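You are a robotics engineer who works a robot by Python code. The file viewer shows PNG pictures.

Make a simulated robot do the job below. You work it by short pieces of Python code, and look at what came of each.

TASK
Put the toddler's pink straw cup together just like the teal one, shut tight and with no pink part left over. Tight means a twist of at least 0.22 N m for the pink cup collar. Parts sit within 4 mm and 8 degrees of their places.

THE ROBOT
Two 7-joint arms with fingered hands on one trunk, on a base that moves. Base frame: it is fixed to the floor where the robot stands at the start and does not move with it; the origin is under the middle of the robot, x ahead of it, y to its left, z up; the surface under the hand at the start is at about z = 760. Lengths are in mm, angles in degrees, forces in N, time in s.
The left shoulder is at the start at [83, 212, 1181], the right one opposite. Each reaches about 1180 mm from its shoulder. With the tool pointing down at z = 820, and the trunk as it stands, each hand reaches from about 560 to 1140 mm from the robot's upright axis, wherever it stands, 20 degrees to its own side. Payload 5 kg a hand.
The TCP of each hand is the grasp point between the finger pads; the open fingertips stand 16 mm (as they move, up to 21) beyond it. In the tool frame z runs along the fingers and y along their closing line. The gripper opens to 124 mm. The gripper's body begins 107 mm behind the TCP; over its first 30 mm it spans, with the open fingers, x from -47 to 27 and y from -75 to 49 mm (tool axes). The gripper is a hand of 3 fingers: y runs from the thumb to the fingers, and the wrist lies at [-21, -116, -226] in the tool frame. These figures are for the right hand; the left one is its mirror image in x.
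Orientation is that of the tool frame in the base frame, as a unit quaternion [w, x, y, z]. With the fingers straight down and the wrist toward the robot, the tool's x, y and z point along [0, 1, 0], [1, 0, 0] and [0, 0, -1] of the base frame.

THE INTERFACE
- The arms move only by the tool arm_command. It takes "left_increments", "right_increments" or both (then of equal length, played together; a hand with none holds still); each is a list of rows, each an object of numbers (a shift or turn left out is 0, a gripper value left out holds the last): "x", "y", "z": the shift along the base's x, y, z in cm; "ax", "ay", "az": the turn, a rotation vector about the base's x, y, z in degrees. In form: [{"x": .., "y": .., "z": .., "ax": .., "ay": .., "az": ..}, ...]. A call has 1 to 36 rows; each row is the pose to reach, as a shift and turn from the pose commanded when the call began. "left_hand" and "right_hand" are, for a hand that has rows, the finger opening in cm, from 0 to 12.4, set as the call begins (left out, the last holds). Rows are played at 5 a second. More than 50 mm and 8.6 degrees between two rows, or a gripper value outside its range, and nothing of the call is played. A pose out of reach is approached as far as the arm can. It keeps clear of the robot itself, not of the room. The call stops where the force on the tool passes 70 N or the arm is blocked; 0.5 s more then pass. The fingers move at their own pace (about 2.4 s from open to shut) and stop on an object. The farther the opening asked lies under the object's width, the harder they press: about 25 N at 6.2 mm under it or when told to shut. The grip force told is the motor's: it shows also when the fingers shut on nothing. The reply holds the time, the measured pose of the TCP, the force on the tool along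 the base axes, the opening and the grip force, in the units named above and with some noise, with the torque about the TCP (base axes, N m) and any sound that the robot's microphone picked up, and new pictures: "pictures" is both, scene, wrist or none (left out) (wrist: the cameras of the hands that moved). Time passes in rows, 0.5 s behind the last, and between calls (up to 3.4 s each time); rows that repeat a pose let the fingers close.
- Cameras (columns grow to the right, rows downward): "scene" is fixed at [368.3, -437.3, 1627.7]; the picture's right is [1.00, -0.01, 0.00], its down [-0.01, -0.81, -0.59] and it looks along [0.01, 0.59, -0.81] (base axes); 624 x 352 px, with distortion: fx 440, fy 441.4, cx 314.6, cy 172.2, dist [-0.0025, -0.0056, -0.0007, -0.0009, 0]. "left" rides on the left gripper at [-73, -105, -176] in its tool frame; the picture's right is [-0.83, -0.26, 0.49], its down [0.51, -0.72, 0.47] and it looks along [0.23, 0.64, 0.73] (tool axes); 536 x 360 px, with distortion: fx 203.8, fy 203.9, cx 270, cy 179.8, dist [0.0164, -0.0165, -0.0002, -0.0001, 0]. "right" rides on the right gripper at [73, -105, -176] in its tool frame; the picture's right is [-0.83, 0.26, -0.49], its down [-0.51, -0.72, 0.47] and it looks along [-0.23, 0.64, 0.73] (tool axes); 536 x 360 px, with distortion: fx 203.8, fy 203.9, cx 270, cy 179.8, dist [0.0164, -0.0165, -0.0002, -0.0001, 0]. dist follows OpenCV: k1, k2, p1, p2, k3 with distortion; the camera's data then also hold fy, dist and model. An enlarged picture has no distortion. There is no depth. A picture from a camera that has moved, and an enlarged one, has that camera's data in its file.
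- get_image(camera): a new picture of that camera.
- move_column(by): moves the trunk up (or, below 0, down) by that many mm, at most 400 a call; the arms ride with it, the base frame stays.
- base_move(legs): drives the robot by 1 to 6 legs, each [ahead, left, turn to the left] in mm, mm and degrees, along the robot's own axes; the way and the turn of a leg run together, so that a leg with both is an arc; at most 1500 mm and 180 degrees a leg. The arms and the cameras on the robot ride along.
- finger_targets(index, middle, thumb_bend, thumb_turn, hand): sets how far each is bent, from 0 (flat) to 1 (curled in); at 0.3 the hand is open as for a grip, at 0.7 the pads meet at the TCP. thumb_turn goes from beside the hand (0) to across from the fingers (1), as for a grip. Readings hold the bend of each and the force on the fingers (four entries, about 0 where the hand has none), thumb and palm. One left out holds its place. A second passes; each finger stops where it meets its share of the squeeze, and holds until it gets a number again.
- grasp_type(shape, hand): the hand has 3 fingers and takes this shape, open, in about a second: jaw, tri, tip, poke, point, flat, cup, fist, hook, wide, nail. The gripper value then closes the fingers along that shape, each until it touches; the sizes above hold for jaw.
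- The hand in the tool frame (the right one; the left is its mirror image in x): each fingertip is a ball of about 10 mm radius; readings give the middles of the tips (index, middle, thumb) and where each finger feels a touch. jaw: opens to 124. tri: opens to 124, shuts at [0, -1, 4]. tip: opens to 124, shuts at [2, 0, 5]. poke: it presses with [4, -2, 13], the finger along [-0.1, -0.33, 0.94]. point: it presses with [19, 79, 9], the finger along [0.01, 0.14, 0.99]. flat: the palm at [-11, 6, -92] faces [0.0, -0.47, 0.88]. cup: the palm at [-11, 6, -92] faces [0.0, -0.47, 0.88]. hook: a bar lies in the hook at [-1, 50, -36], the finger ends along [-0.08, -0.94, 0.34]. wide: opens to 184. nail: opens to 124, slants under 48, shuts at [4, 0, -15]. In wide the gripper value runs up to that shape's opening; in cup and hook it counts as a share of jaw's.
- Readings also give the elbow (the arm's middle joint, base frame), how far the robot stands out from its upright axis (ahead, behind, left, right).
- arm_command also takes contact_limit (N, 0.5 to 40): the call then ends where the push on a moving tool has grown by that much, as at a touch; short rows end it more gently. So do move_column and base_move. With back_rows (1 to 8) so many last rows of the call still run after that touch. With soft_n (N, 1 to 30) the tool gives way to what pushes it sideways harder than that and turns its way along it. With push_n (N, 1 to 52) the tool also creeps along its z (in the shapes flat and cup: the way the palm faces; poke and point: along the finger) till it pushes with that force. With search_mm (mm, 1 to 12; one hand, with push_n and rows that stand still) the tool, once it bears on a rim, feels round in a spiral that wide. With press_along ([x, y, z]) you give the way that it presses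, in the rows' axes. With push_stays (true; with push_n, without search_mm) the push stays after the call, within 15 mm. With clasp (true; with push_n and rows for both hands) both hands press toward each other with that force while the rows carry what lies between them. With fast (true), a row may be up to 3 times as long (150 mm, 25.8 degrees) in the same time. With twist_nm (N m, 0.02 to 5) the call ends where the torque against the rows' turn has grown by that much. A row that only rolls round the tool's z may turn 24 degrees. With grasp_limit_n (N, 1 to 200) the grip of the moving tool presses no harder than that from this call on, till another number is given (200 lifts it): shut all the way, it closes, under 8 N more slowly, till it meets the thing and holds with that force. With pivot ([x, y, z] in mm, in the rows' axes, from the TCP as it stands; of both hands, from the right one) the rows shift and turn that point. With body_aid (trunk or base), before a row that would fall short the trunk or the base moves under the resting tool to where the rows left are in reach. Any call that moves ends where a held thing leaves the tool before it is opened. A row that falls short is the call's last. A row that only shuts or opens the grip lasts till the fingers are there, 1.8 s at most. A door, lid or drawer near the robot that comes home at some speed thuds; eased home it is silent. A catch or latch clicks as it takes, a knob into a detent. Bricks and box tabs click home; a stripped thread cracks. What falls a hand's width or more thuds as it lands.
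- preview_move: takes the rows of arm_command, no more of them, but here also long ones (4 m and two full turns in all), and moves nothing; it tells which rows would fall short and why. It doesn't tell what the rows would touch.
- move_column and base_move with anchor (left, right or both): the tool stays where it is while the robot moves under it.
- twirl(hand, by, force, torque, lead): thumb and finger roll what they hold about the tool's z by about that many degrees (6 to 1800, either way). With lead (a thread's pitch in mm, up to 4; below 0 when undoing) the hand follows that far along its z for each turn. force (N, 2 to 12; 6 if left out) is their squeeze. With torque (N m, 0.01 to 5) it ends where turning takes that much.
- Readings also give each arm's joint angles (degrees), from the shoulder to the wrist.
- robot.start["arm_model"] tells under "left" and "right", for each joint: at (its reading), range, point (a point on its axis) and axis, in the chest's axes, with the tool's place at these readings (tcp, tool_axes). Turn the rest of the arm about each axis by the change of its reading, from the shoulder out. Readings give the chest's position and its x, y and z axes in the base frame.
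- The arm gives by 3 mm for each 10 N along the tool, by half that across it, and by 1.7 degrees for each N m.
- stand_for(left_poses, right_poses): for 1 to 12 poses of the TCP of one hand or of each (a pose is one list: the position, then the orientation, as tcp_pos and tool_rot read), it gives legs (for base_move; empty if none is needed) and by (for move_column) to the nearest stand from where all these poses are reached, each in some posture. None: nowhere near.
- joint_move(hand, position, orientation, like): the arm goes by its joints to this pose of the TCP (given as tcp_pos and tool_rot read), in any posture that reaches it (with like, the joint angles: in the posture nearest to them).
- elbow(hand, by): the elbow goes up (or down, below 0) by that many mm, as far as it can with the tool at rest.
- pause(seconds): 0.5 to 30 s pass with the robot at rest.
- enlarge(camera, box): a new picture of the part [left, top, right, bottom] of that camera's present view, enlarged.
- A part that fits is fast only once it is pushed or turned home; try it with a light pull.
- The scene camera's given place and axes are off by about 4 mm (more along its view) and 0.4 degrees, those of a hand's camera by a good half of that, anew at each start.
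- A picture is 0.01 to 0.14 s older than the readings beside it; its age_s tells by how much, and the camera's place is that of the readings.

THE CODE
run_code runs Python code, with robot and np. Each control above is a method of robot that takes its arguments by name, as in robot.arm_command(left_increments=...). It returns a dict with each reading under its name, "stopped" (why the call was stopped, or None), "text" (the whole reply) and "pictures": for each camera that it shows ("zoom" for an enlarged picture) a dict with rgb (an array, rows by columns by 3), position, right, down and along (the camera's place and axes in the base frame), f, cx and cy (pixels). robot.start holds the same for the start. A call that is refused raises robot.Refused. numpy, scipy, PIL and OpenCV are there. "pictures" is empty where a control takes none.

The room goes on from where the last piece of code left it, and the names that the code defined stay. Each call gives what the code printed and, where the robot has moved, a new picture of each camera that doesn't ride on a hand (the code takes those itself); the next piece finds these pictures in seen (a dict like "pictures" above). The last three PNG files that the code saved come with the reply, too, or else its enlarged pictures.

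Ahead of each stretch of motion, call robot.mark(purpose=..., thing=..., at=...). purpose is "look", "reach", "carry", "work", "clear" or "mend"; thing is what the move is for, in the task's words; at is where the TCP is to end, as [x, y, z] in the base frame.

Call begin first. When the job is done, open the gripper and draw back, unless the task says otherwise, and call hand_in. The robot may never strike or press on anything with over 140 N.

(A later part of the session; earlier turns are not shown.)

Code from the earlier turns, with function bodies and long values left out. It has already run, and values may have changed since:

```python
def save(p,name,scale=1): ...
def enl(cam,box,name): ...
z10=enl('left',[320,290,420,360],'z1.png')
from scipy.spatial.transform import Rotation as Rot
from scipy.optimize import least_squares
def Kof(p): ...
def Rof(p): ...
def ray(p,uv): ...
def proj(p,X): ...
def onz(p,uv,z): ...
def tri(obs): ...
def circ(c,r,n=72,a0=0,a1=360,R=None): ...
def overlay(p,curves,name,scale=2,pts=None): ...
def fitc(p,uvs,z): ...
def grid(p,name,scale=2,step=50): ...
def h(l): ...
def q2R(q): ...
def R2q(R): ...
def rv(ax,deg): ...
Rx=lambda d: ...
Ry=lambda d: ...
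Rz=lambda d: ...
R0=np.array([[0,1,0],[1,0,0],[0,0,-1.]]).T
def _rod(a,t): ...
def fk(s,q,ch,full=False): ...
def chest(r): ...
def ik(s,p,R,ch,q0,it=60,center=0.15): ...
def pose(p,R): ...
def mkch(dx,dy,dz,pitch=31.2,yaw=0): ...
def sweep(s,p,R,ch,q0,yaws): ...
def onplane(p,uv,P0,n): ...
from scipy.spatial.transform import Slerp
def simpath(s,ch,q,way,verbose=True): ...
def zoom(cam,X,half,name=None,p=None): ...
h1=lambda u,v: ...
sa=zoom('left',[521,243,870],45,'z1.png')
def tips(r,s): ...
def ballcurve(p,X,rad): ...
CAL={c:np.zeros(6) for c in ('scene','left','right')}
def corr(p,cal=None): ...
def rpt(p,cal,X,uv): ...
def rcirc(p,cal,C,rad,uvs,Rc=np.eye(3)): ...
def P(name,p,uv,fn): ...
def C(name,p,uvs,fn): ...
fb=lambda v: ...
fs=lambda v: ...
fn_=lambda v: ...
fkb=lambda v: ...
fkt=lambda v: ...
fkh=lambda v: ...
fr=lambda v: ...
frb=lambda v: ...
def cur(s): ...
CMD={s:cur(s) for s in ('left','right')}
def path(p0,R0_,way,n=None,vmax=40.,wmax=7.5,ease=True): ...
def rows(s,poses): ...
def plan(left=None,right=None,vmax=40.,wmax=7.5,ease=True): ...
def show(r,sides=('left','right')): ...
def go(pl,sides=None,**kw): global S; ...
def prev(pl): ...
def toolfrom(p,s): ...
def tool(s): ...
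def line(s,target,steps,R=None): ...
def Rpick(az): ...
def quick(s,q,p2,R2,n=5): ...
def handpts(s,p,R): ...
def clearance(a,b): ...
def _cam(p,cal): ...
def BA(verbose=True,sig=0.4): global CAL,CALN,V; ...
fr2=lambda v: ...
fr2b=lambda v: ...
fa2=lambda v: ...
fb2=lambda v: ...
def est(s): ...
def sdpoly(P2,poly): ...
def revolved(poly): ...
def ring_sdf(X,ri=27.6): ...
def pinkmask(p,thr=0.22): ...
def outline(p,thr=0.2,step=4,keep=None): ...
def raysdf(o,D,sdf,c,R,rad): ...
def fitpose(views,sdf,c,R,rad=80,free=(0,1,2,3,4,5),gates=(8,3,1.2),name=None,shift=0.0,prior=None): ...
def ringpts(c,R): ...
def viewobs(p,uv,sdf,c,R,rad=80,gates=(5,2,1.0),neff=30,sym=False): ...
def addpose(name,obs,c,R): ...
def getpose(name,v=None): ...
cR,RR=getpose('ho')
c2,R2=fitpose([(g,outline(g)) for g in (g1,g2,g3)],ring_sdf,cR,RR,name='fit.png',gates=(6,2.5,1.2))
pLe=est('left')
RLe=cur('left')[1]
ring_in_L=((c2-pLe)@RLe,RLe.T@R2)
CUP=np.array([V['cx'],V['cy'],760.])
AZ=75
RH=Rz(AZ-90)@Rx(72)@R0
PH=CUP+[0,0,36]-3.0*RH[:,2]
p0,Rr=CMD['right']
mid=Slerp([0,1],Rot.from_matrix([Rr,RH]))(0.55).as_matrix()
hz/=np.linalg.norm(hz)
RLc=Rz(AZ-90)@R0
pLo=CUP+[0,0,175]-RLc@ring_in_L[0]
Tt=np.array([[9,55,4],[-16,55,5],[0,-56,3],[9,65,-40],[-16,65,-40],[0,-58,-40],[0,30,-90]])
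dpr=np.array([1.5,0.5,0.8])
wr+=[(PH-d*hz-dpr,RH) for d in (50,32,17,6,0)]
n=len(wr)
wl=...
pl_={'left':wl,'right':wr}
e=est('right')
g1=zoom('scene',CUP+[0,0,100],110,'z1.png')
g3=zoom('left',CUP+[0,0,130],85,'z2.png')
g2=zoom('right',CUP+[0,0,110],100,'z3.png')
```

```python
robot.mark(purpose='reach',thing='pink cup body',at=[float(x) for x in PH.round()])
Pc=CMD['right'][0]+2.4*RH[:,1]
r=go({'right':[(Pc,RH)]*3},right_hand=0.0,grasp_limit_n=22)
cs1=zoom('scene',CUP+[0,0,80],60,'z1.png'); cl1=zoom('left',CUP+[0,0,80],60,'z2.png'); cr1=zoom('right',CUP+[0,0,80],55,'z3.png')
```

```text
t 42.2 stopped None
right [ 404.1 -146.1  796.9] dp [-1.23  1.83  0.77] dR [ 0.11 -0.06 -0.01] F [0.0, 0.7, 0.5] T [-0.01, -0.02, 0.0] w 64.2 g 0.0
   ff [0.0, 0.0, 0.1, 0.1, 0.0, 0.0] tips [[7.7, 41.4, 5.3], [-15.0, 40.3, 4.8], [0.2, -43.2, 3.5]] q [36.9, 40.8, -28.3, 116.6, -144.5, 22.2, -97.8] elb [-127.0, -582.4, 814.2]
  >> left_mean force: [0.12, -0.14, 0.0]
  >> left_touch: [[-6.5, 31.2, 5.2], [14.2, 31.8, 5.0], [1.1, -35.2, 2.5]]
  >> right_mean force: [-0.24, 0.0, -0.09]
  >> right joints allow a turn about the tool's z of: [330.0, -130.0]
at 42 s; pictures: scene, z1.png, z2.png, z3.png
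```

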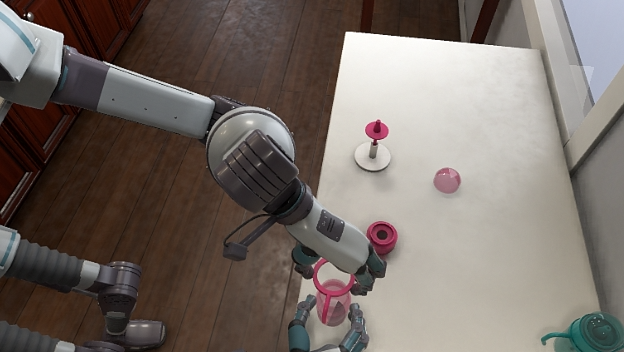

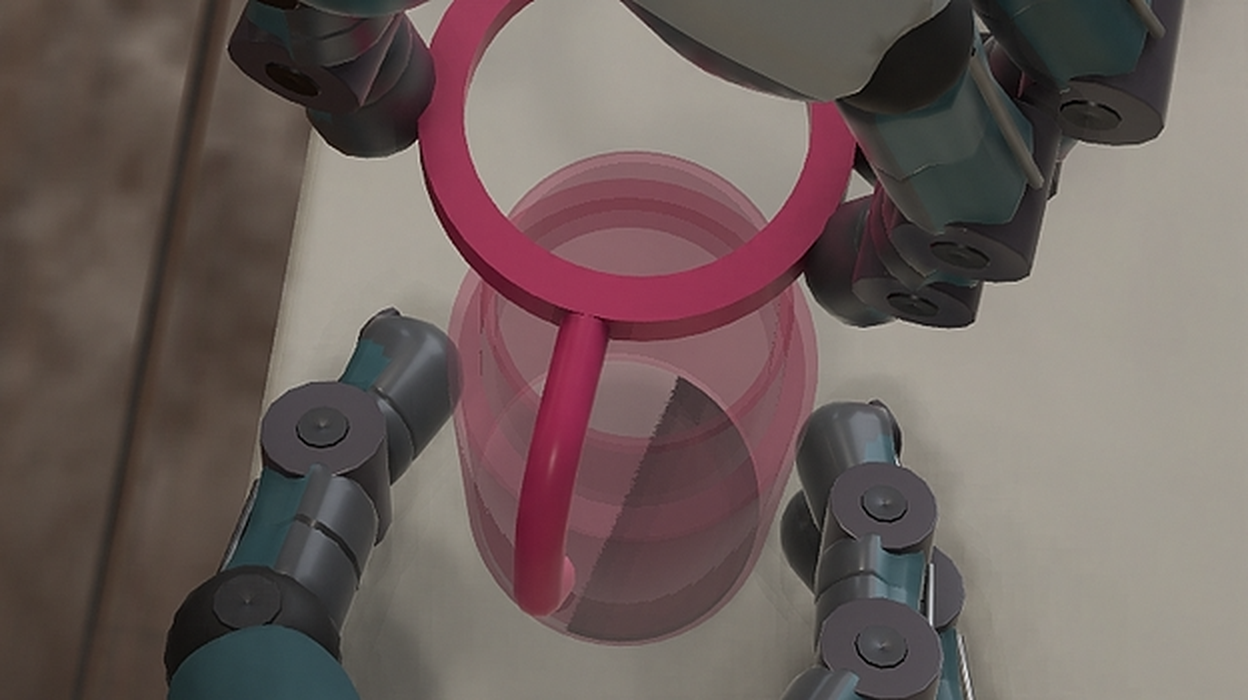

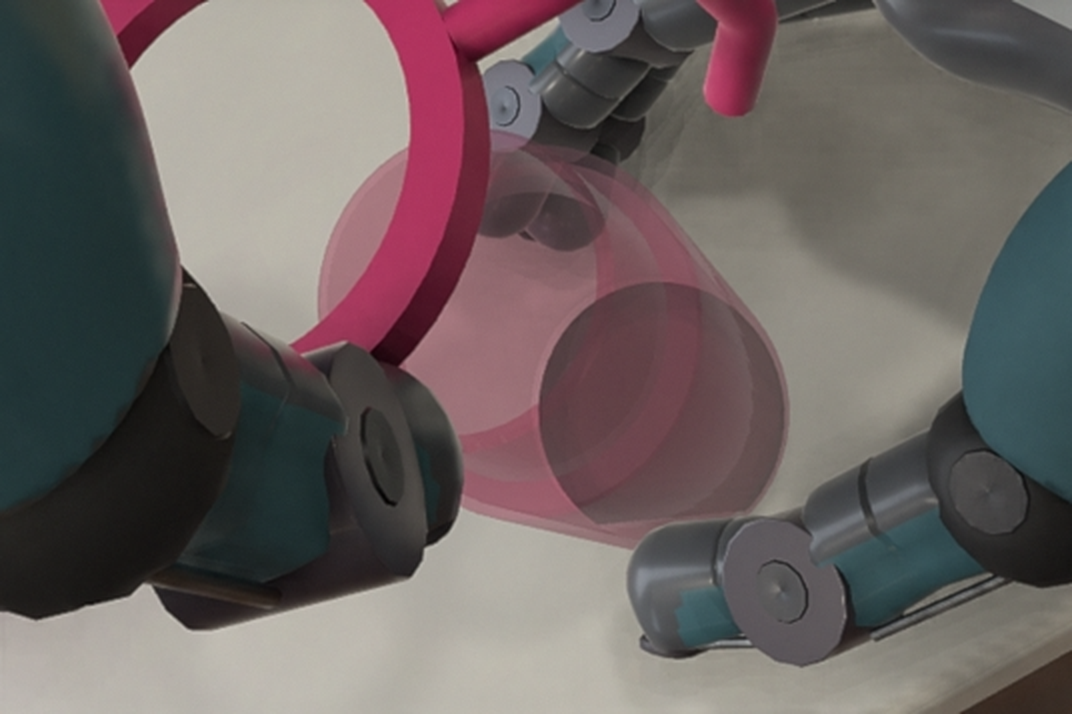

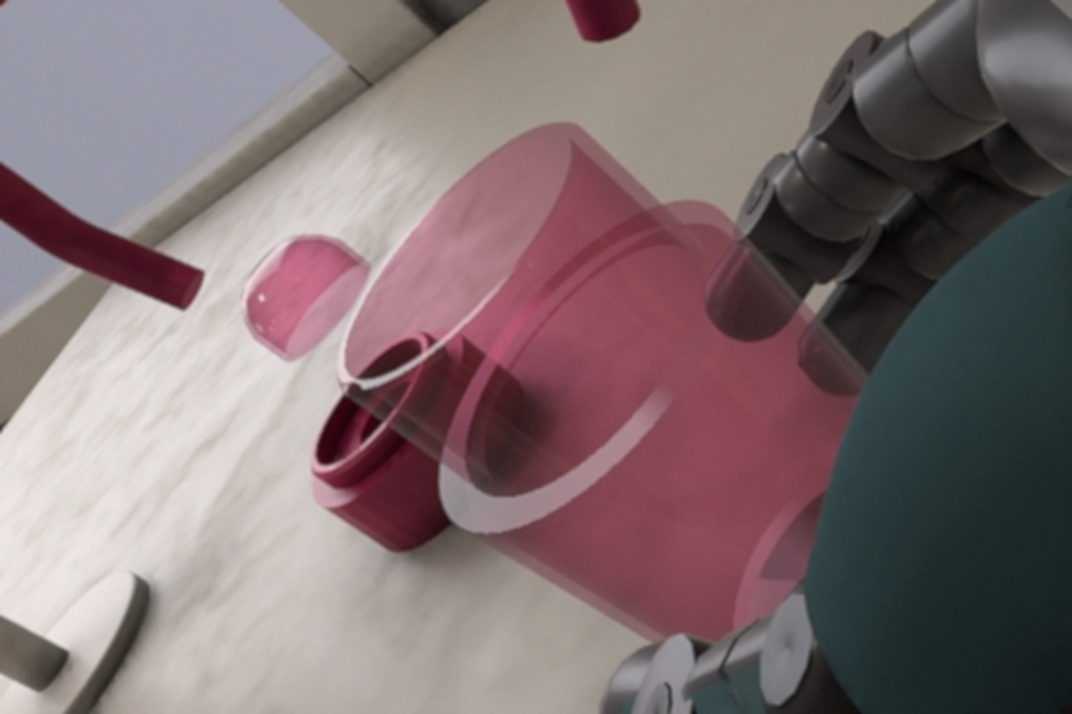

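```python
pLo2=CUP+[0,0,116]-RLc@ring_in_L[0]
robot.mark(purpose='carry',thing='pink handle ring',at=[float(x) for x in (CUP+[0,0,81]).round()])
r=go(plan(left=[(pLo2,RLc)],vmax=14),sides=('left','right'))
cs1=zoom('scene',CUP+[0,0,90],70,'z1.png'); cl1=zoom('left',CUP+[0,-10,90],65,'z2.png'); cr1=zoom('right',CUP+[0,0,95],60,'z3.png')
```

```text
t 44.0 stopped None
left [ 402.3 -145.3  879.2] dp [-1.96  1.72  0.69] dR [-0.    0.   -0.02] F [0.5, 0.3, -0.3] T [0.02, -0.02, 0.0] w 60.4 g 11.8
   ff [8.2, 4.7, 0.0, 0.1, 12.0, 0.0] tips [[-7.4, 37.7, 5.3], [14.6, 38.2, 4.3], [1.3, -42.3, 4.2]] q [75.8, 16.5, -48.7, 116.6, 23.3, -101.7, 44.2] elb [158.2, 249.5, 864.4]
right [ 404.1 -146.1  796.8] dp [-1.23  1.83  0.67] dR [ 0.11 -0.06 -0.01] F [0.0, 0.2, -0.2] T [0.0, 0.03, 0.01] w 52.8 g 21.9
   ff [14.2, 7.2, 0.0, 0.0, 21.4, 0.0] tips [[8.3, 37.4, 5.3], [-15.9, 34.3, 4.7], [-0.3, -39.4, 3.0]] q [36.9, 40.8, -28.2, 116.6, -144.5, 22.3, -97.8] elb [-126.1, -581.9, 810.6]
  >> left_touch: [[-6.7, 31.5, 4.8], [13.8, 31.9, 4.3], [1.2, -36.1, 3.1]]
  >> right_touch: [[8.9, 29.8, 4.0], [-14.9, 28.2, 5.3], [-0.8, -31.2, 2.0]]
  >> left joints allow a turn about the tool's z of: [230.0, -100.0]
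at 44 s; pictures: scene, z1.png, z2.png, z3.png
```

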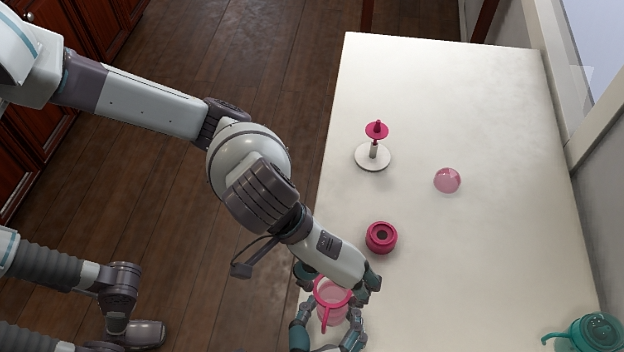

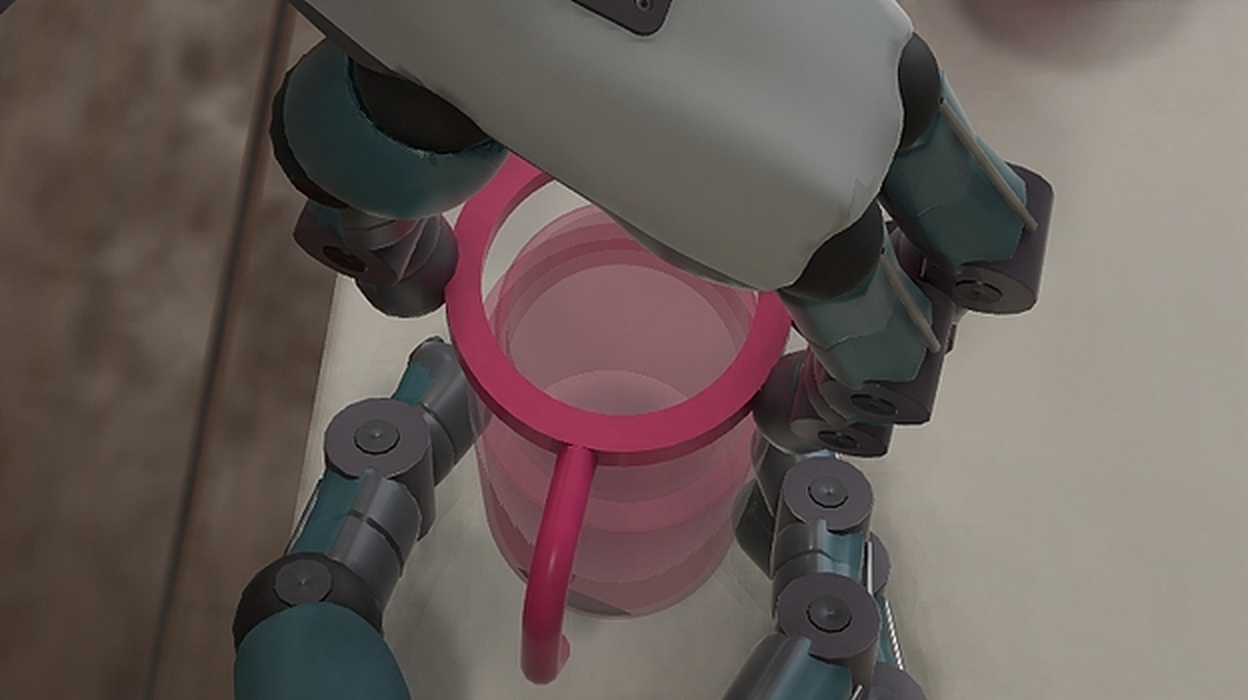

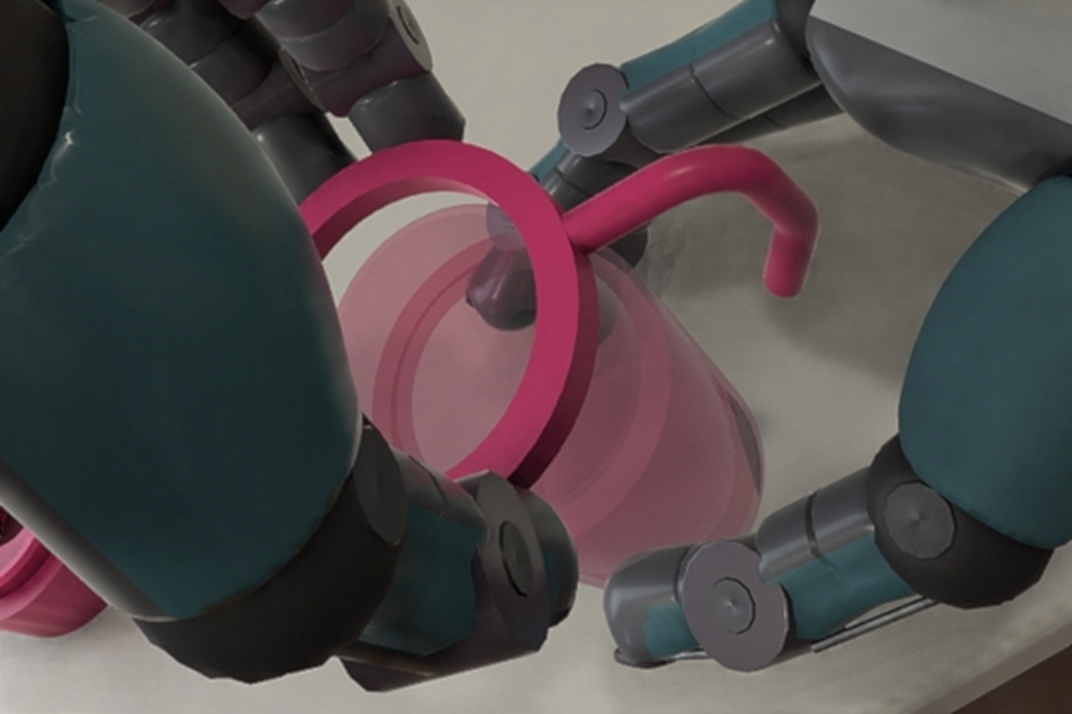

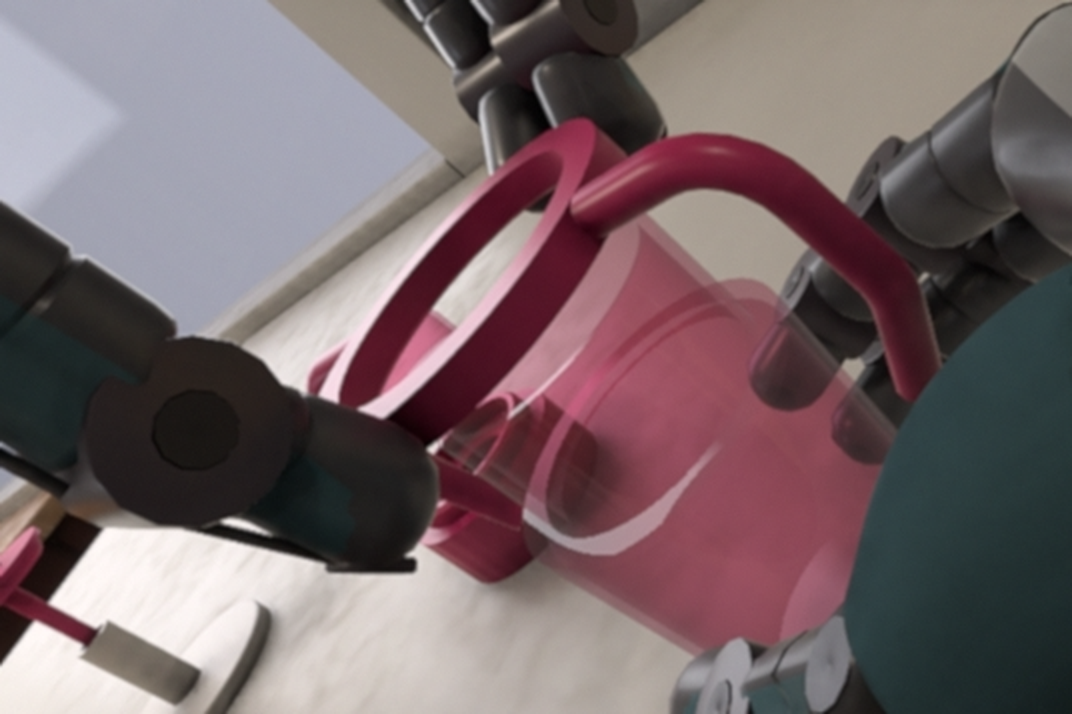

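```python
def tiltR(a,b): return Rot.from_rotvec(np.radians([a,b,0])).as_matrix()
def relfit(objs,obs,vsig=1.0,prior=None):
    """objs: {name:(c, prior sigmas 5)}, obs: (picture,name,z,r,points in 2x px)"""
    names=list(objs); pics=[]
    for o in obs:
        if not any(o[0] is p for p in pics): pics.append(o[0])
    n=5*len(names)
    def res(x,parts=False):
        out=[]
        for p,nm,z,r_,pts in obs:
            k=names.index(nm); y=x[5*k:5*k+5]; Rt=tiltR(*y[3:]); j=[p is q for q in pics].index(True)
            c=np.array(objs[nm][0])+y[:3]+Rt@[0,0,z]+x[n+3*j:n+3*j+3]
            out.append((rcirc(p,CAL,c,r_,h(pts),Rt) if r_>0 else rpt(p,CAL,c,h(pts)[0]))/0.25)
        if parts: return out
        for k,nm in enumerate(names): out.append(x[5*k:5*k+5]/np.array(objs[nm][1]))
        out.append(x[n:]/vsig); return np.concatenate(out)
    s=least_squares(res,np.zeros(n+3*len(pics)),loss='soft_l1',f_scale=1.5); x=s.x; Cv=np.linalg.inv(s.jac.T@s.jac)
    o={}
    for k,nm in enumerate(names):
        y=x[5*k:5*k+5]; o[nm]=(np.array(objs[nm][0])+y[:3],tiltR(*y[3:])); print(nm,o[nm][0],'tilt',y[3:],'sd',np.sqrt(np.diag(Cv))[5*k:5*k+5])
    print('view offs',x[n:].round(1)); print('res',[(ob[0]['cam'][0],ob[1],ob[2],round(float(np.abs(r_).max()*0.25),1)) for ob,r_ in zip(obs,res(x,True))])
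    o['offs']={id(p):x[n+3*j:n+3*j+3] for j,p in enumerate(pics)}
    return o
HN=102.3; HS=75.2; RN=26.8; RS=32.9; RB=28.0
obs=[(cs1,'ring',3.5,35,[(446,290),(500,408),(560,441),(620,453),(700,437),(750,397),(785,330),(470,200)]),
(cs1,'ring',-3.5,35,[(620,466),(690,452)]),
(cs1,'cup',0,RN,[(490,292),(520,248),(560,217),(590,205)]),(cs1,'cup',HS-HN,RS,[(620,530)]),(cs1,'cup',-HN,RB,[(620,617),(700,585),(510,555)]),
(cl1,'ring',3.5,35,[(305,203),(380,153),(440,140),(520,168),(565,225),(579,300),(560,395),(520,462)]),(cl1,'ring',-3.5,35,[(598,320),(575,420),(540,475)]),
(cl1,'cup',0,RN,[(340,300),(385,243),(440,210),(485,204)]),(cl1,'cup',HS-HN,RS,[(373,405),(400,320),(460,255)]),(cl1,'cup',-HN,RB,[(764,470),(752,525)]),
(cr1,'ring',3.5,35,[(583,118),(500,168),(420,255),(325,390),(596,140),(520,283),(420,393)]),(cr1,'ring',-3.5,35,[(590,265),(500,378),(440,437)]),
(cr1,'cup',0,RN,[(648,222),(442,440)]),(cr1,'cup',HS-HN,RS,[(745,278),(680,298),(523,520),(600,555)])]
o=relfit({'ring':(CUP+[0,0,116],[5,5,5,5,5]),'cup':(CUP+[0,0,HN],[5,5,0.7,3,3])},obs)
def showfit(o,specs,pics,names=('z1.png','z2.png','z3.png')):
    for p,nm in zip(pics,names):
        d=o['offs'].get(id(p),0)
        overlay(corr(p),[circ(o[k][0]+d+o[k][1]@[0,0,z],r_,90,R=o[k][1]) for k,z,r_ in specs],nm)
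showfit(o,[('ring',3.5,35),('ring',-3.5,35),('cup',0,RN),('cup',HS-HN,RS),('cup',-HN,RB),('ring',3.5,27.6)],[cs1,cl1,cr1])
```

```text
ring [ 403.57 -141.21  874.8 ] tilt [-1.34 -1.12] sd [0.82 0.68 0.69 0.31 0.22]
cup [ 405.23 -143.71  861.21] tilt [ 0.42 -0.29] sd [0.88 0.71 0.69 0.18 0.24]
view offs [-1.1  0.1 -0.7 -0.5 -0.8 -0.3  2.3  0.7 -0.9]
res [('s', 'ring', 3.5, 0.7), ('s', 'ring', -3.5, 0.1), ('s', 'cup', 0, 1.6), ('s', 'cup', -27.099999999999994, 0.1), ('s', 'cup', -102.3, 0.8), ('l', 'ring', 3.5, 0.3), ('l', 'ring', -3.5, 0.1), ('l', 'cup', 0, 0.4), ('l', 'cup', -27.099999999999994, 0.5), ('l', 'cup', -102.3, 0.2), ('r', 'ring', 3.5, 0.3), ('r', 'ring', -3.5, 0.2), ('r', 'cup', 0, 0.6), ('r', 'cup', -27.099999999999994, 0.4)]
at 44 s; pictures: z1.png, z2.png, z3.png
```

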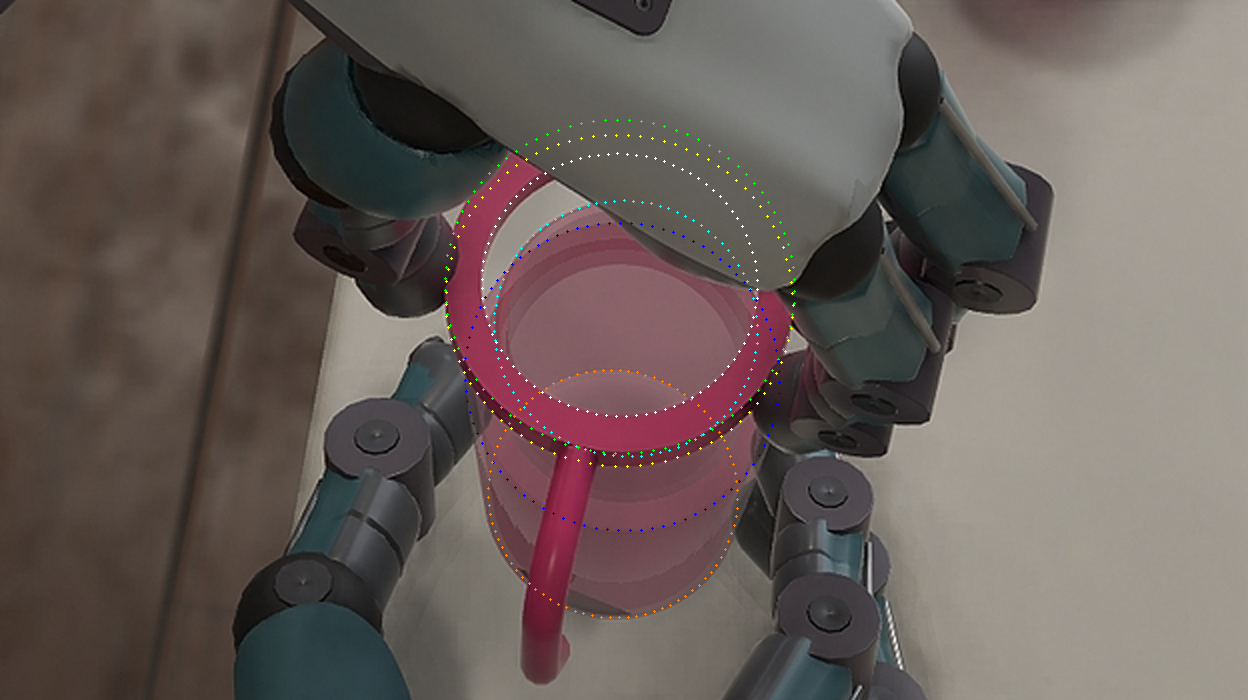

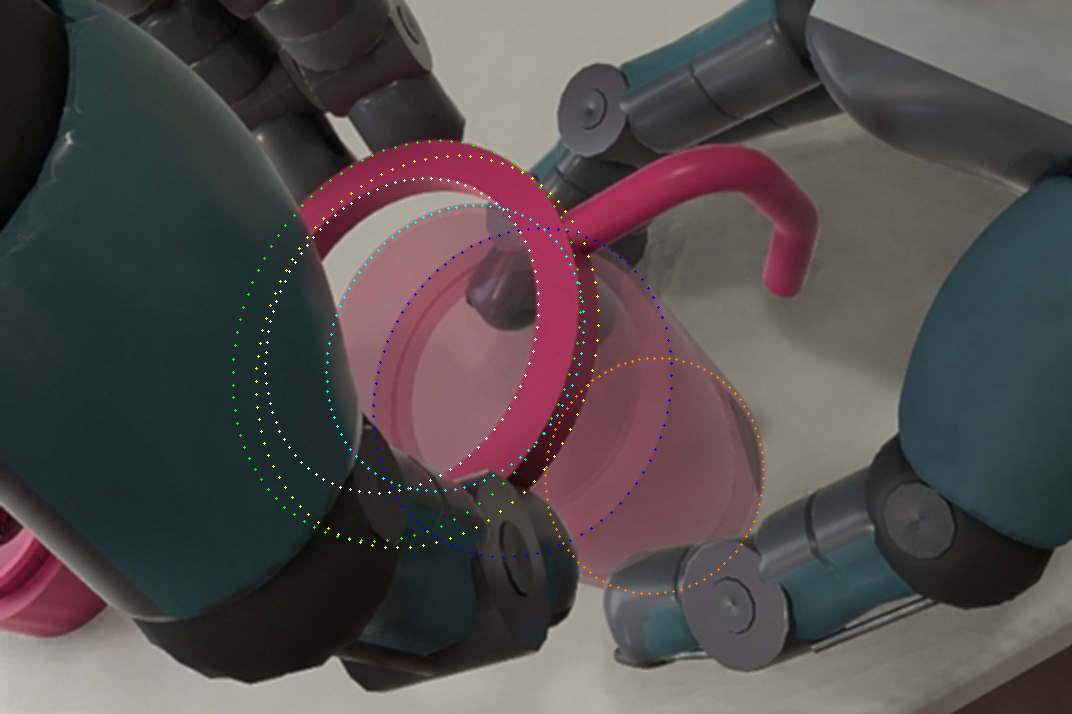

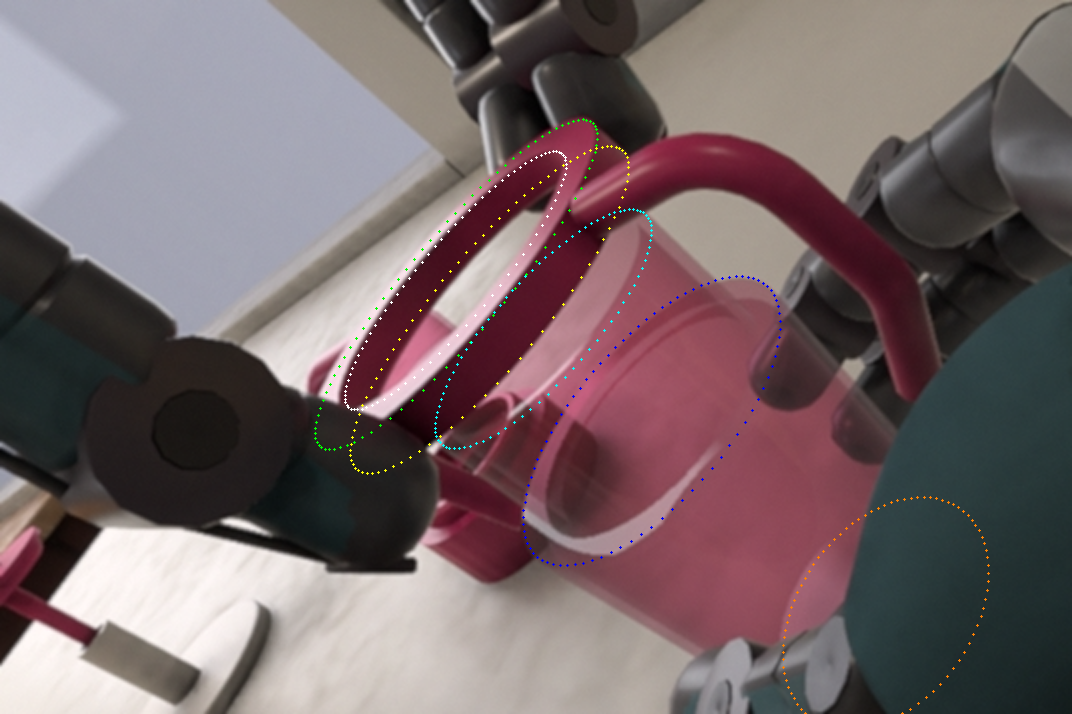

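```python
dR=o['ring'][1].T
d=o['cup'][0]-o['ring'][0]; d[2]=0
pc,Rc_=CMD['left']; rl=np.array([3,-0.5,3.5])
Rn=dR@Rc_; ctr=pc+Rc_@rl+d
zring=o['ring'][0][2]
def at_z(z): return (ctr+[0,0,z-zring]-Rn@rl,Rn)
r=go({'left':[at_z(z) for z in (873,870,868,866,864,862,860,857,854,851,848)]},contact_limit=3.0,sides=('left','right'))
cs1=zoom('scene',CUP+[0,0,80],70,'z1.png'); cr1=zoom('right',CUP+[0,0,85],60,'z3.png')
```

```text
t 46.5 stopped None
left [ 405.  -149.2  853.1] dp [-0.98  0.4   1.45] dR [ 0.18 -0.1  -0.12] F [0.2, 0.0, -0.1] T [-0.01, 0.0, -0.01] w 60.4 g 12.0
   ff [8.2, 4.7, 0.0, 0.0, 12.1, 0.0] tips [[-7.4, 37.7, 5.3], [14.6, 38.2, 4.3], [-0.2, -42.6, 3.2]] q [74.8, 16.3, -50.1, 114.6, 22.1, -100.6, 43.6] elb [145.9, 244.7, 856.7]
right [ 404.2 -146.3  796.7] dp [-1.13  1.63  0.57] dR [ 0.11 -0.06 -0.01] F [0.0, 0.4, -0.1] T [0.0, 0.02, -0.02] w 53.0 g 22.0
   ff [14.2, 7.2, 0.0, 0.1, 21.4, 0.1] tips [[8.3, 37.4, 5.3], [-15.9, 34.3, 4.7], [-0.3, -39.4, 3.0]] q [37.0, 40.9, -28.3, 116.6, -144.4, 22.2, -97.8] elb [-128.4, -580.9, 810.0]
  >> left_touch: [[-6.9, 32.0, 5.7], [14.3, 32.1, 5.9], [1.2, -35.8, 2.7]]
  >> right_touch: [[9.0, 29.8, 4.3], [-15.3, 28.5, 5.4], [0.5, -30.7, 2.1]]
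  >> left joints allow a turn about the tool's z of: [230.0, -30.0]
at 46 s; pictures: scene, z1.png, z3.png
```

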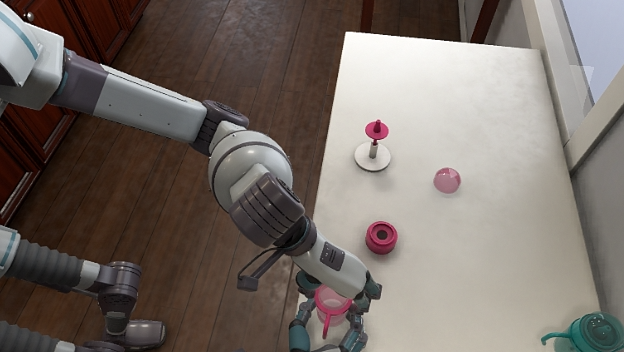

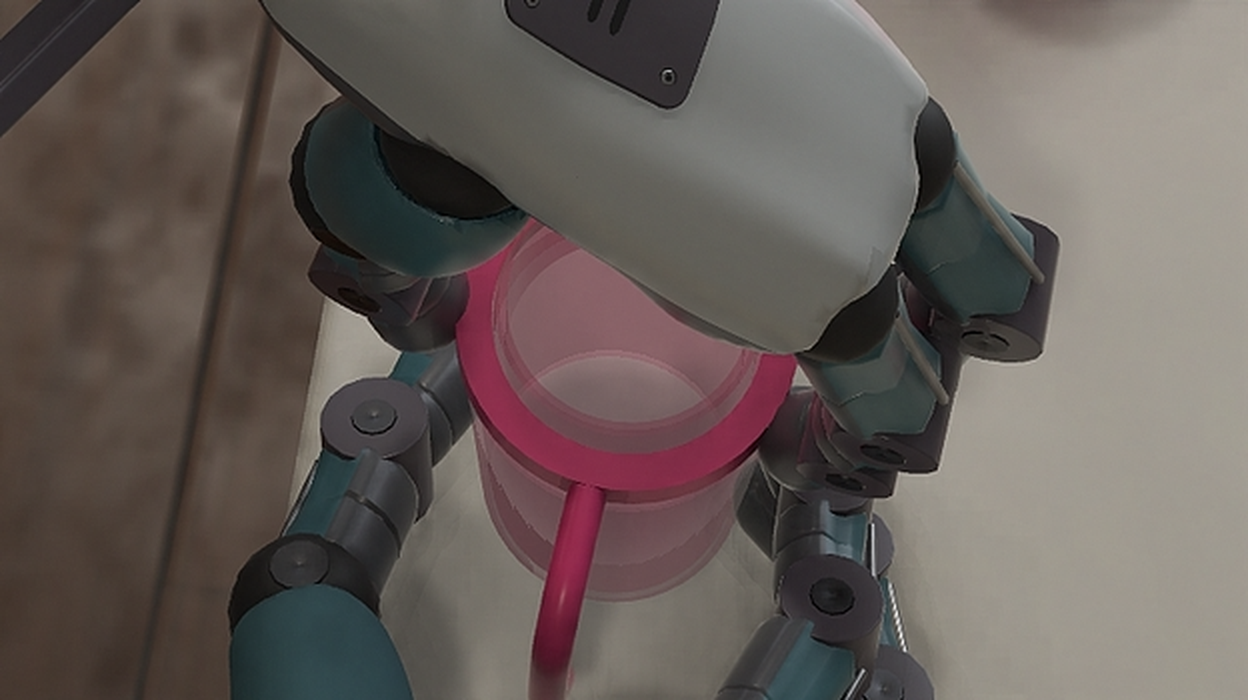

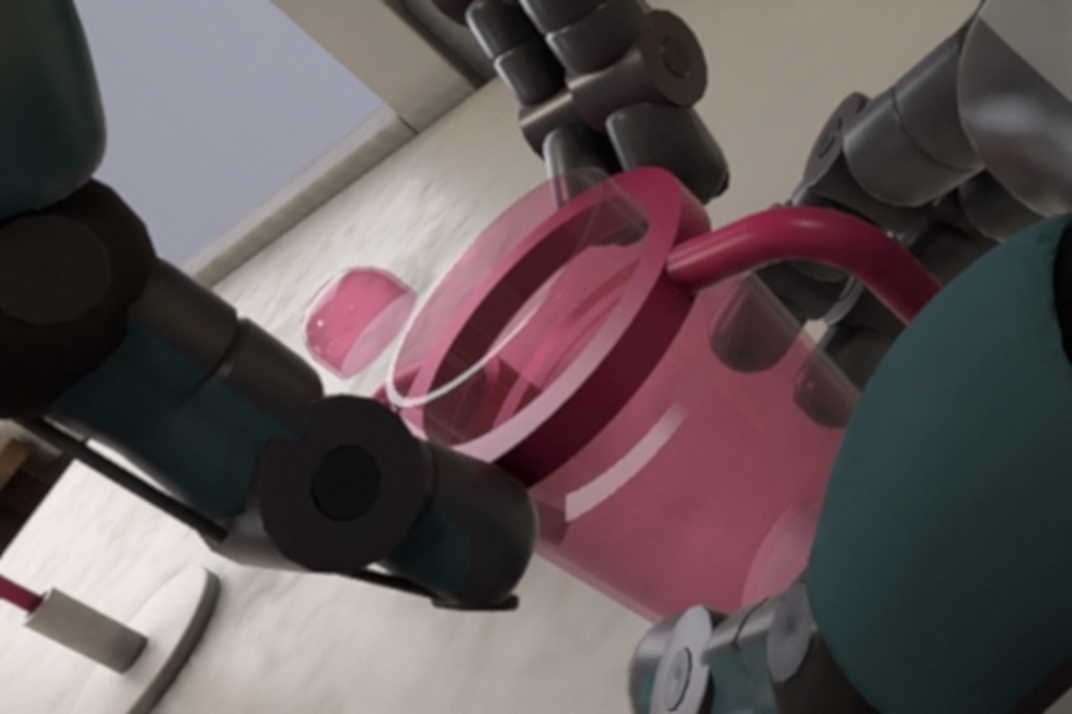

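```python
r=go({'left':[at_z(z) for z in (845,842,840,838.5,837.5,836.5,835.5,834.5,833.5)]},contact_limit=2.5,sides=('left','right'))
cr1=zoom('right',CUP+[0,0,75],60,'z3.png')
st1=zoom('scene',[517,241,850],60,'z1.png'); st2=zoom('right',[517,241,840],80,'z2.png')
```

```text
t 48.4 stopped stopped in row 7 (left hand): the force on the tool changed by as much as was asked; the commanded pose now lies on the row's line, as far along as the tool got
left [ 403.8 -150.7  842.2] dp [-2.18 -1.1   5.05] dR [ 0.25 -0.19 -0.12] F [0.1, 0.0, 1.2] T [-0.01, -0.01, 0.03] w 60.7 g 12.0
   ff [8.0, 4.7, 0.1, 0.0, 12.1, 0.0] tips [[-7.4, 37.7, 5.3], [14.6, 38.2, 4.3], [-0.2, -42.6, 3.2]] q [74.1, 16.4, -50.5, 114.3, 21.4, -99.6, 43.6] elb [145.8, 252.2, 852.6]
right [ 404.1 -146.4  796.7] dp [-1.23  1.53  0.57] dR [ 0.11 -0.06 -0.01] F [0.5, -0.4, -0.3] T [0.02, 0.01, -0.01] w 53.0 g 21.8
   ff [14.2, 7.4, 0.0, 0.1, 21.2, 0.0] tips [[8.3, 37.4, 5.3], [-15.9, 34.3, 4.7], [-0.3, -39.4, 3.0]] q [37.0, 40.9, -28.3, 116.6, -144.4, 22.2, -97.8] elb [-128.4, -580.9, 810.0]
  >> left_touch: [[-6.7, 30.8, 5.1], [13.7, 32.3, 4.9], [1.0, -36.6, 3.1]]
  >> right_touch: [[9.0, 30.1, 4.1], [-15.2, 27.8, 5.0], [0.1, -31.1, 1.5]]
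  >> left joints allow a turn about the tool's z of: [230.0, -30.0]
  >> stopped in row 7 (left hand): the force on the tool changed by as much as was asked; the commanded pose now lies on the row's line, as far along as the tool got
at 48 s; pictures: scene, z3.png, z1.png, z2.png
```

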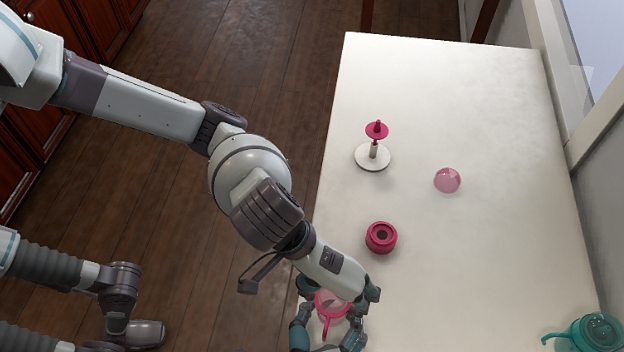

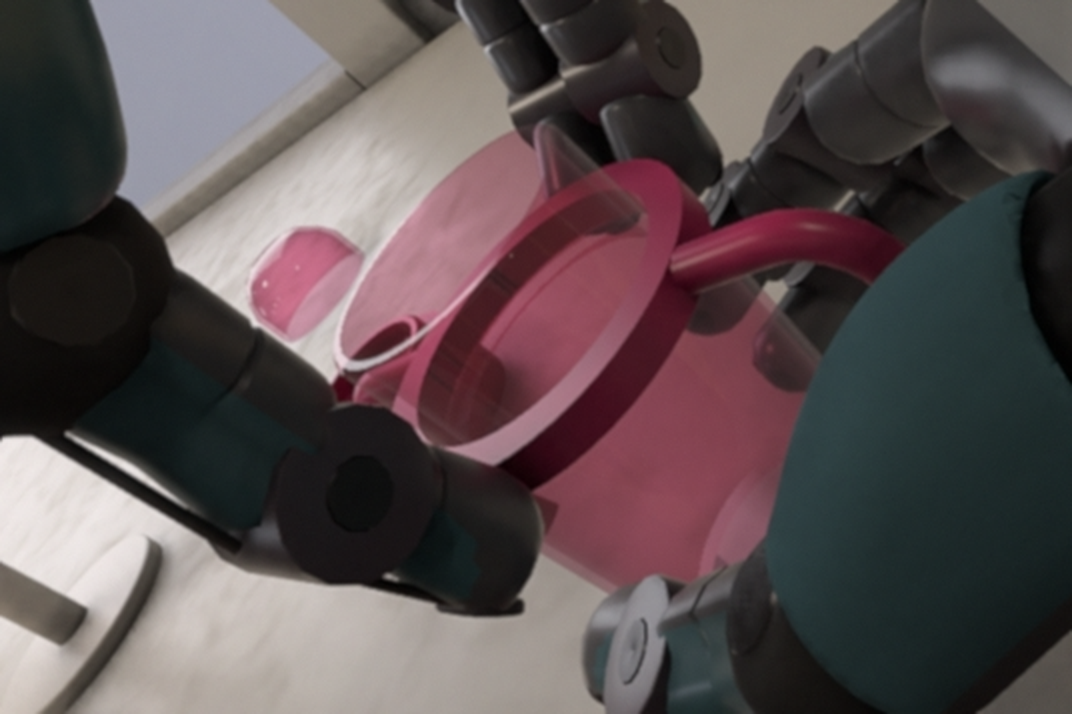

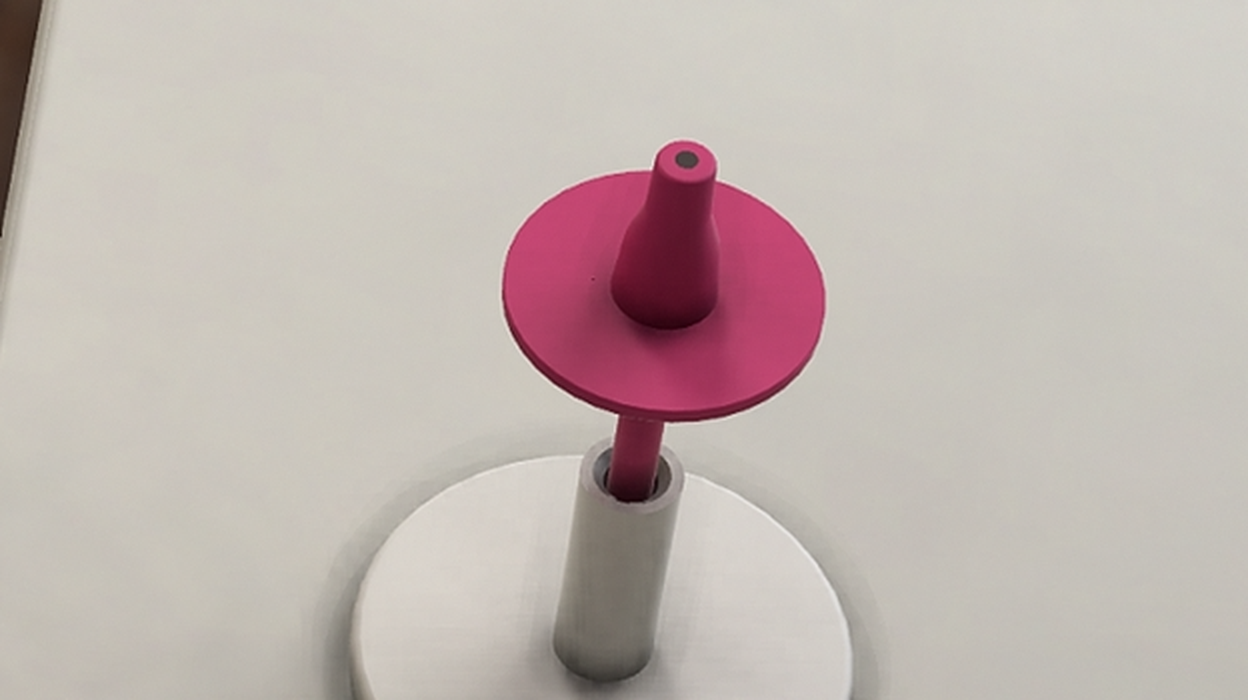

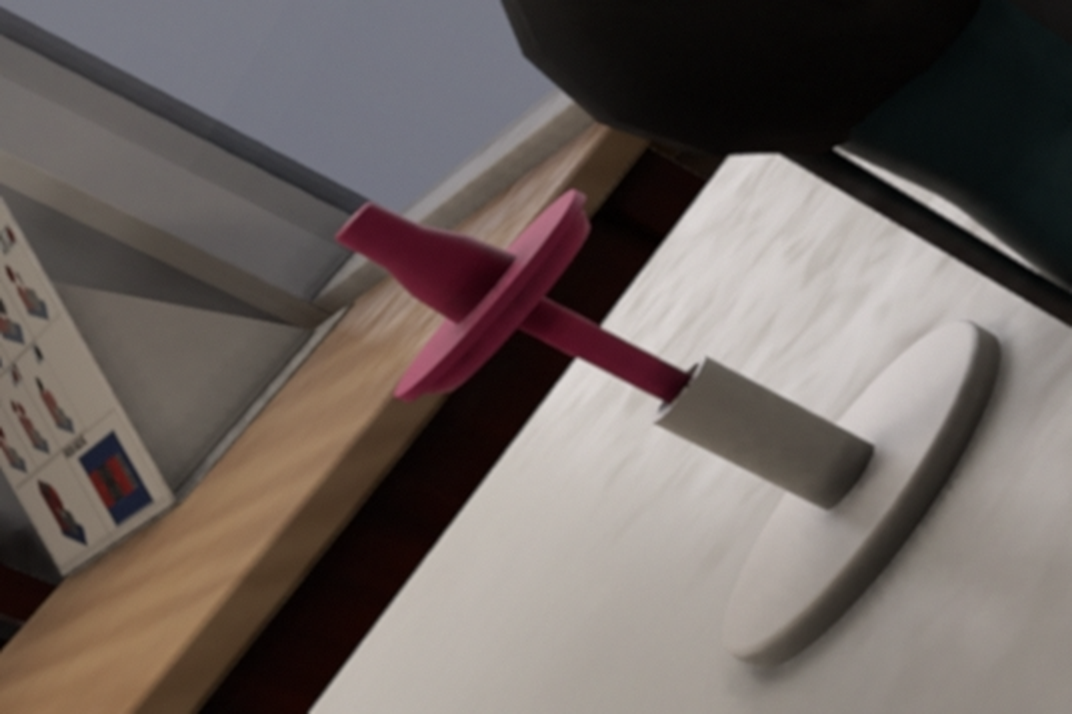

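```python
T0=np.array([V['sx'],V['sy'],V['sz']]); print(T0, tri([(corr(st1),h1(686,160)),(corr(st2),h1(352,221)),(corr(sa),h1(422,257)),(corr(z10),(170,240))]))
q=corr(st2); v=T0-q['position']; v[2]=0; v/=np.linalg.norm(v); lat=np.array([v[1],-v[0],0])
def prof(l):
    X=onplane(q,h(l),T0,v); return np.c_[(X-T0)@lat,X[:,2]]
for nm,l in [('spout R',[(370,202),(420,224),(445,231),(480,242),(515,256)]),('spout L',[(336,239),(385,268),(405,287),(430,306),(457,323)]),('disc R',[(574,189),(584,196),(581,206),(590,222)]),('disc L',[(393,395),(406,401),(430,394),(450,390)]),('tube',[(707,357),(655,422),(874,447),(830,508)]),('straw',[(545,298),(520,328),(688,374),(667,401)])]:
    print(nm,prof(l).round(1).tolist())
d1=h([(502,285),(550,200),(640,171),(770,213),(826,298),(780,378),(670,411),(560,375)])
for z in (862,863,864,865): print(fitc(corr(st1),d1,z))
print(fitc(corr(st1),h([(580,478),(684,477),(630,515),(600,444)]),816))
```

```text
[516.8  240.79 894.38] (array([517. , 241.1, 893.3]), array([0.4, 0.9, 1. , 0.7]))
spout R [[5.0, 892.4], [5.7, 881.6], [6.8, 876.7], [8.1, 869.5], [8.9, 861.7]]
spout L [[-4.4, 892.4], [-5.1, 880.9], [-6.7, 875.1], [-7.8, 868.5], [-8.4, 861.8]]
disc R [[27.0, 861.5], [26.7, 858.8], [24.5, 857.9], [22.5, 854.0]]
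disc L [[-26.3, 862.1], [-26.3, 859.2], [-23.1, 856.3], [-20.7, 853.6]]
tube [[8.9, 813.1], [-8.3, 813.4], [8.5, 766.4], [-7.9, 766.5]]
straw [[4.1, 850.7], [-3.6, 850.6], [3.8, 814.2], [-3.3, 814.2]]
(array([516.6, 241.5, 862. ]), np.float64(26.6), np.float64(0.32))
(array([516.4, 240.7, 863. ]), np.float64(26.5), np.float64(0.32))
(array([516.2, 239.8, 864. ]), np.float64(26.5), np.float64(0.32))
(array([516. , 238.9, 865. ]), np.float64(26.5), np.float64(0.32))
(array([516.4, 239.6, 816. ]), np.float64(8.9), np.float64(0.11))
at 48 s; pictures: none, as the robot has not moved
```

```python
RS_=Rz(-45)@R0
ST=np.array([516.8,241.0,861.3]); sl_=np.array([2.7,-1.0,3.8])
PS=ST-RS_@sl_
pc,Rc_=CMD['left']
w=[(pc,Rc_)]*1+path(pc,Rc_,[(pc+[0,0,62],Rc_),(np.array([455,20,945.]),Rz(-30)@R0),(PS+[0,-8,68],RS_),(PS+[0,0,35],RS_),(PS+[0,0,12],RS_)],vmax=32)
pl_={'left':w}; print(len(w)); prev(pl_)
print(np.array([x[0] for x in w]).round(0).tolist())
```

```text
21
every row is in reach
left fingertips at the last pose, as now bent (base frame): [[538.0, 208.0, 872.0], [554.0, 223.0, 872.0], [486.0, 271.0, 874.0]]
[[404.0, -151.0, 842.0], [404.0, -151.0, 856.0], [404.0, -151.0, 883.0], [404.0, -151.0, 904.0], [406.0, -143.0, 915.0], [412.0, -123.0, 925.0], [421.0, -94.0, 932.0], [431.0, -60.0, 939.0], [442.0, -25.0, 943.0], [451.0, 7.0, 945.0], [460.0, 36.0, 945.0], [469.0, 66.0, 945.0], [479.0, 99.0, 944.0], [490.0, 132.0, 943.0], [499.0, 163.0, 942.0], [507.0, 191.0, 940.0], [513.0, 213.0, 937.0], [516.0, 228.0, 934.0], [516.0, 237.0, 913.0], [516.0, 238.0, 888.0], [516.0, 238.0, 877.0]]
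at 48 s; pictures: scene
```

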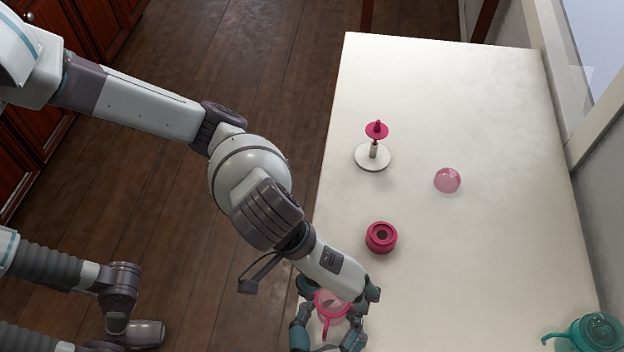

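```python
robot.mark(purpose='reach',thing='pink straw',at=[float(x) for x in PS.round()])
w=[(pc,Rc_)]*2+path(pc,Rc_,[(pc+[0,0,62],Rc_),(np.array([455,20,945.]),Rz(-30)@R0),(PS+[0,-8,68],RS_),(PS+[0,0,35],RS_),(PS,RS_)],vmax=32)
r=go({'left':w},left_hand=7.6)
e=est('left'); print(e,PS,(ST-e)@cur('left')[1])
s1=zoom('scene',ST,60,'z1.png'); s2=zoom('right',ST,65,'z2.png'); cr1=zoom('right',CUP+[0,0,75],60,'z3.png'); s3=zoom('left',ST,55)
```

```text
t 54.0 stopped None
left [516.3 239.2 865.8] dp [0.7  0.82 0.7 ] dR [0.12 0.3  0.03] F [0.1, -0.1, 0.8] T [0.03, 0.01, 0.0] w 75.3 g 0.1
   ff [0.1, 0.1, 0.0, 0.1, 0.0, 0.0] tips [[-8.6, 47.2, 5.0], [14.8, 46.9, 4.4], [-0.4, -49.1, 3.2]] q [69.7, 43.5, -21.5, 95.1, 67.9, -81.2, -21.2] elb [61.4, 454.8, 918.1]
  >> right_touch: [[9.3, 30.5, 4.5], [-14.5, 27.6, 5.3], [0.1, -30.6, 1.8]]
  >> left joints allow a turn about the tool's z of: [160.0, -100.0]
[516.55 239.5  865.09] [515.6  238.38 865.1 ] [ 1.25 -0.86  3.79]
at 54 s; pictures: scene, z1.png, z2.png, z3.png
```

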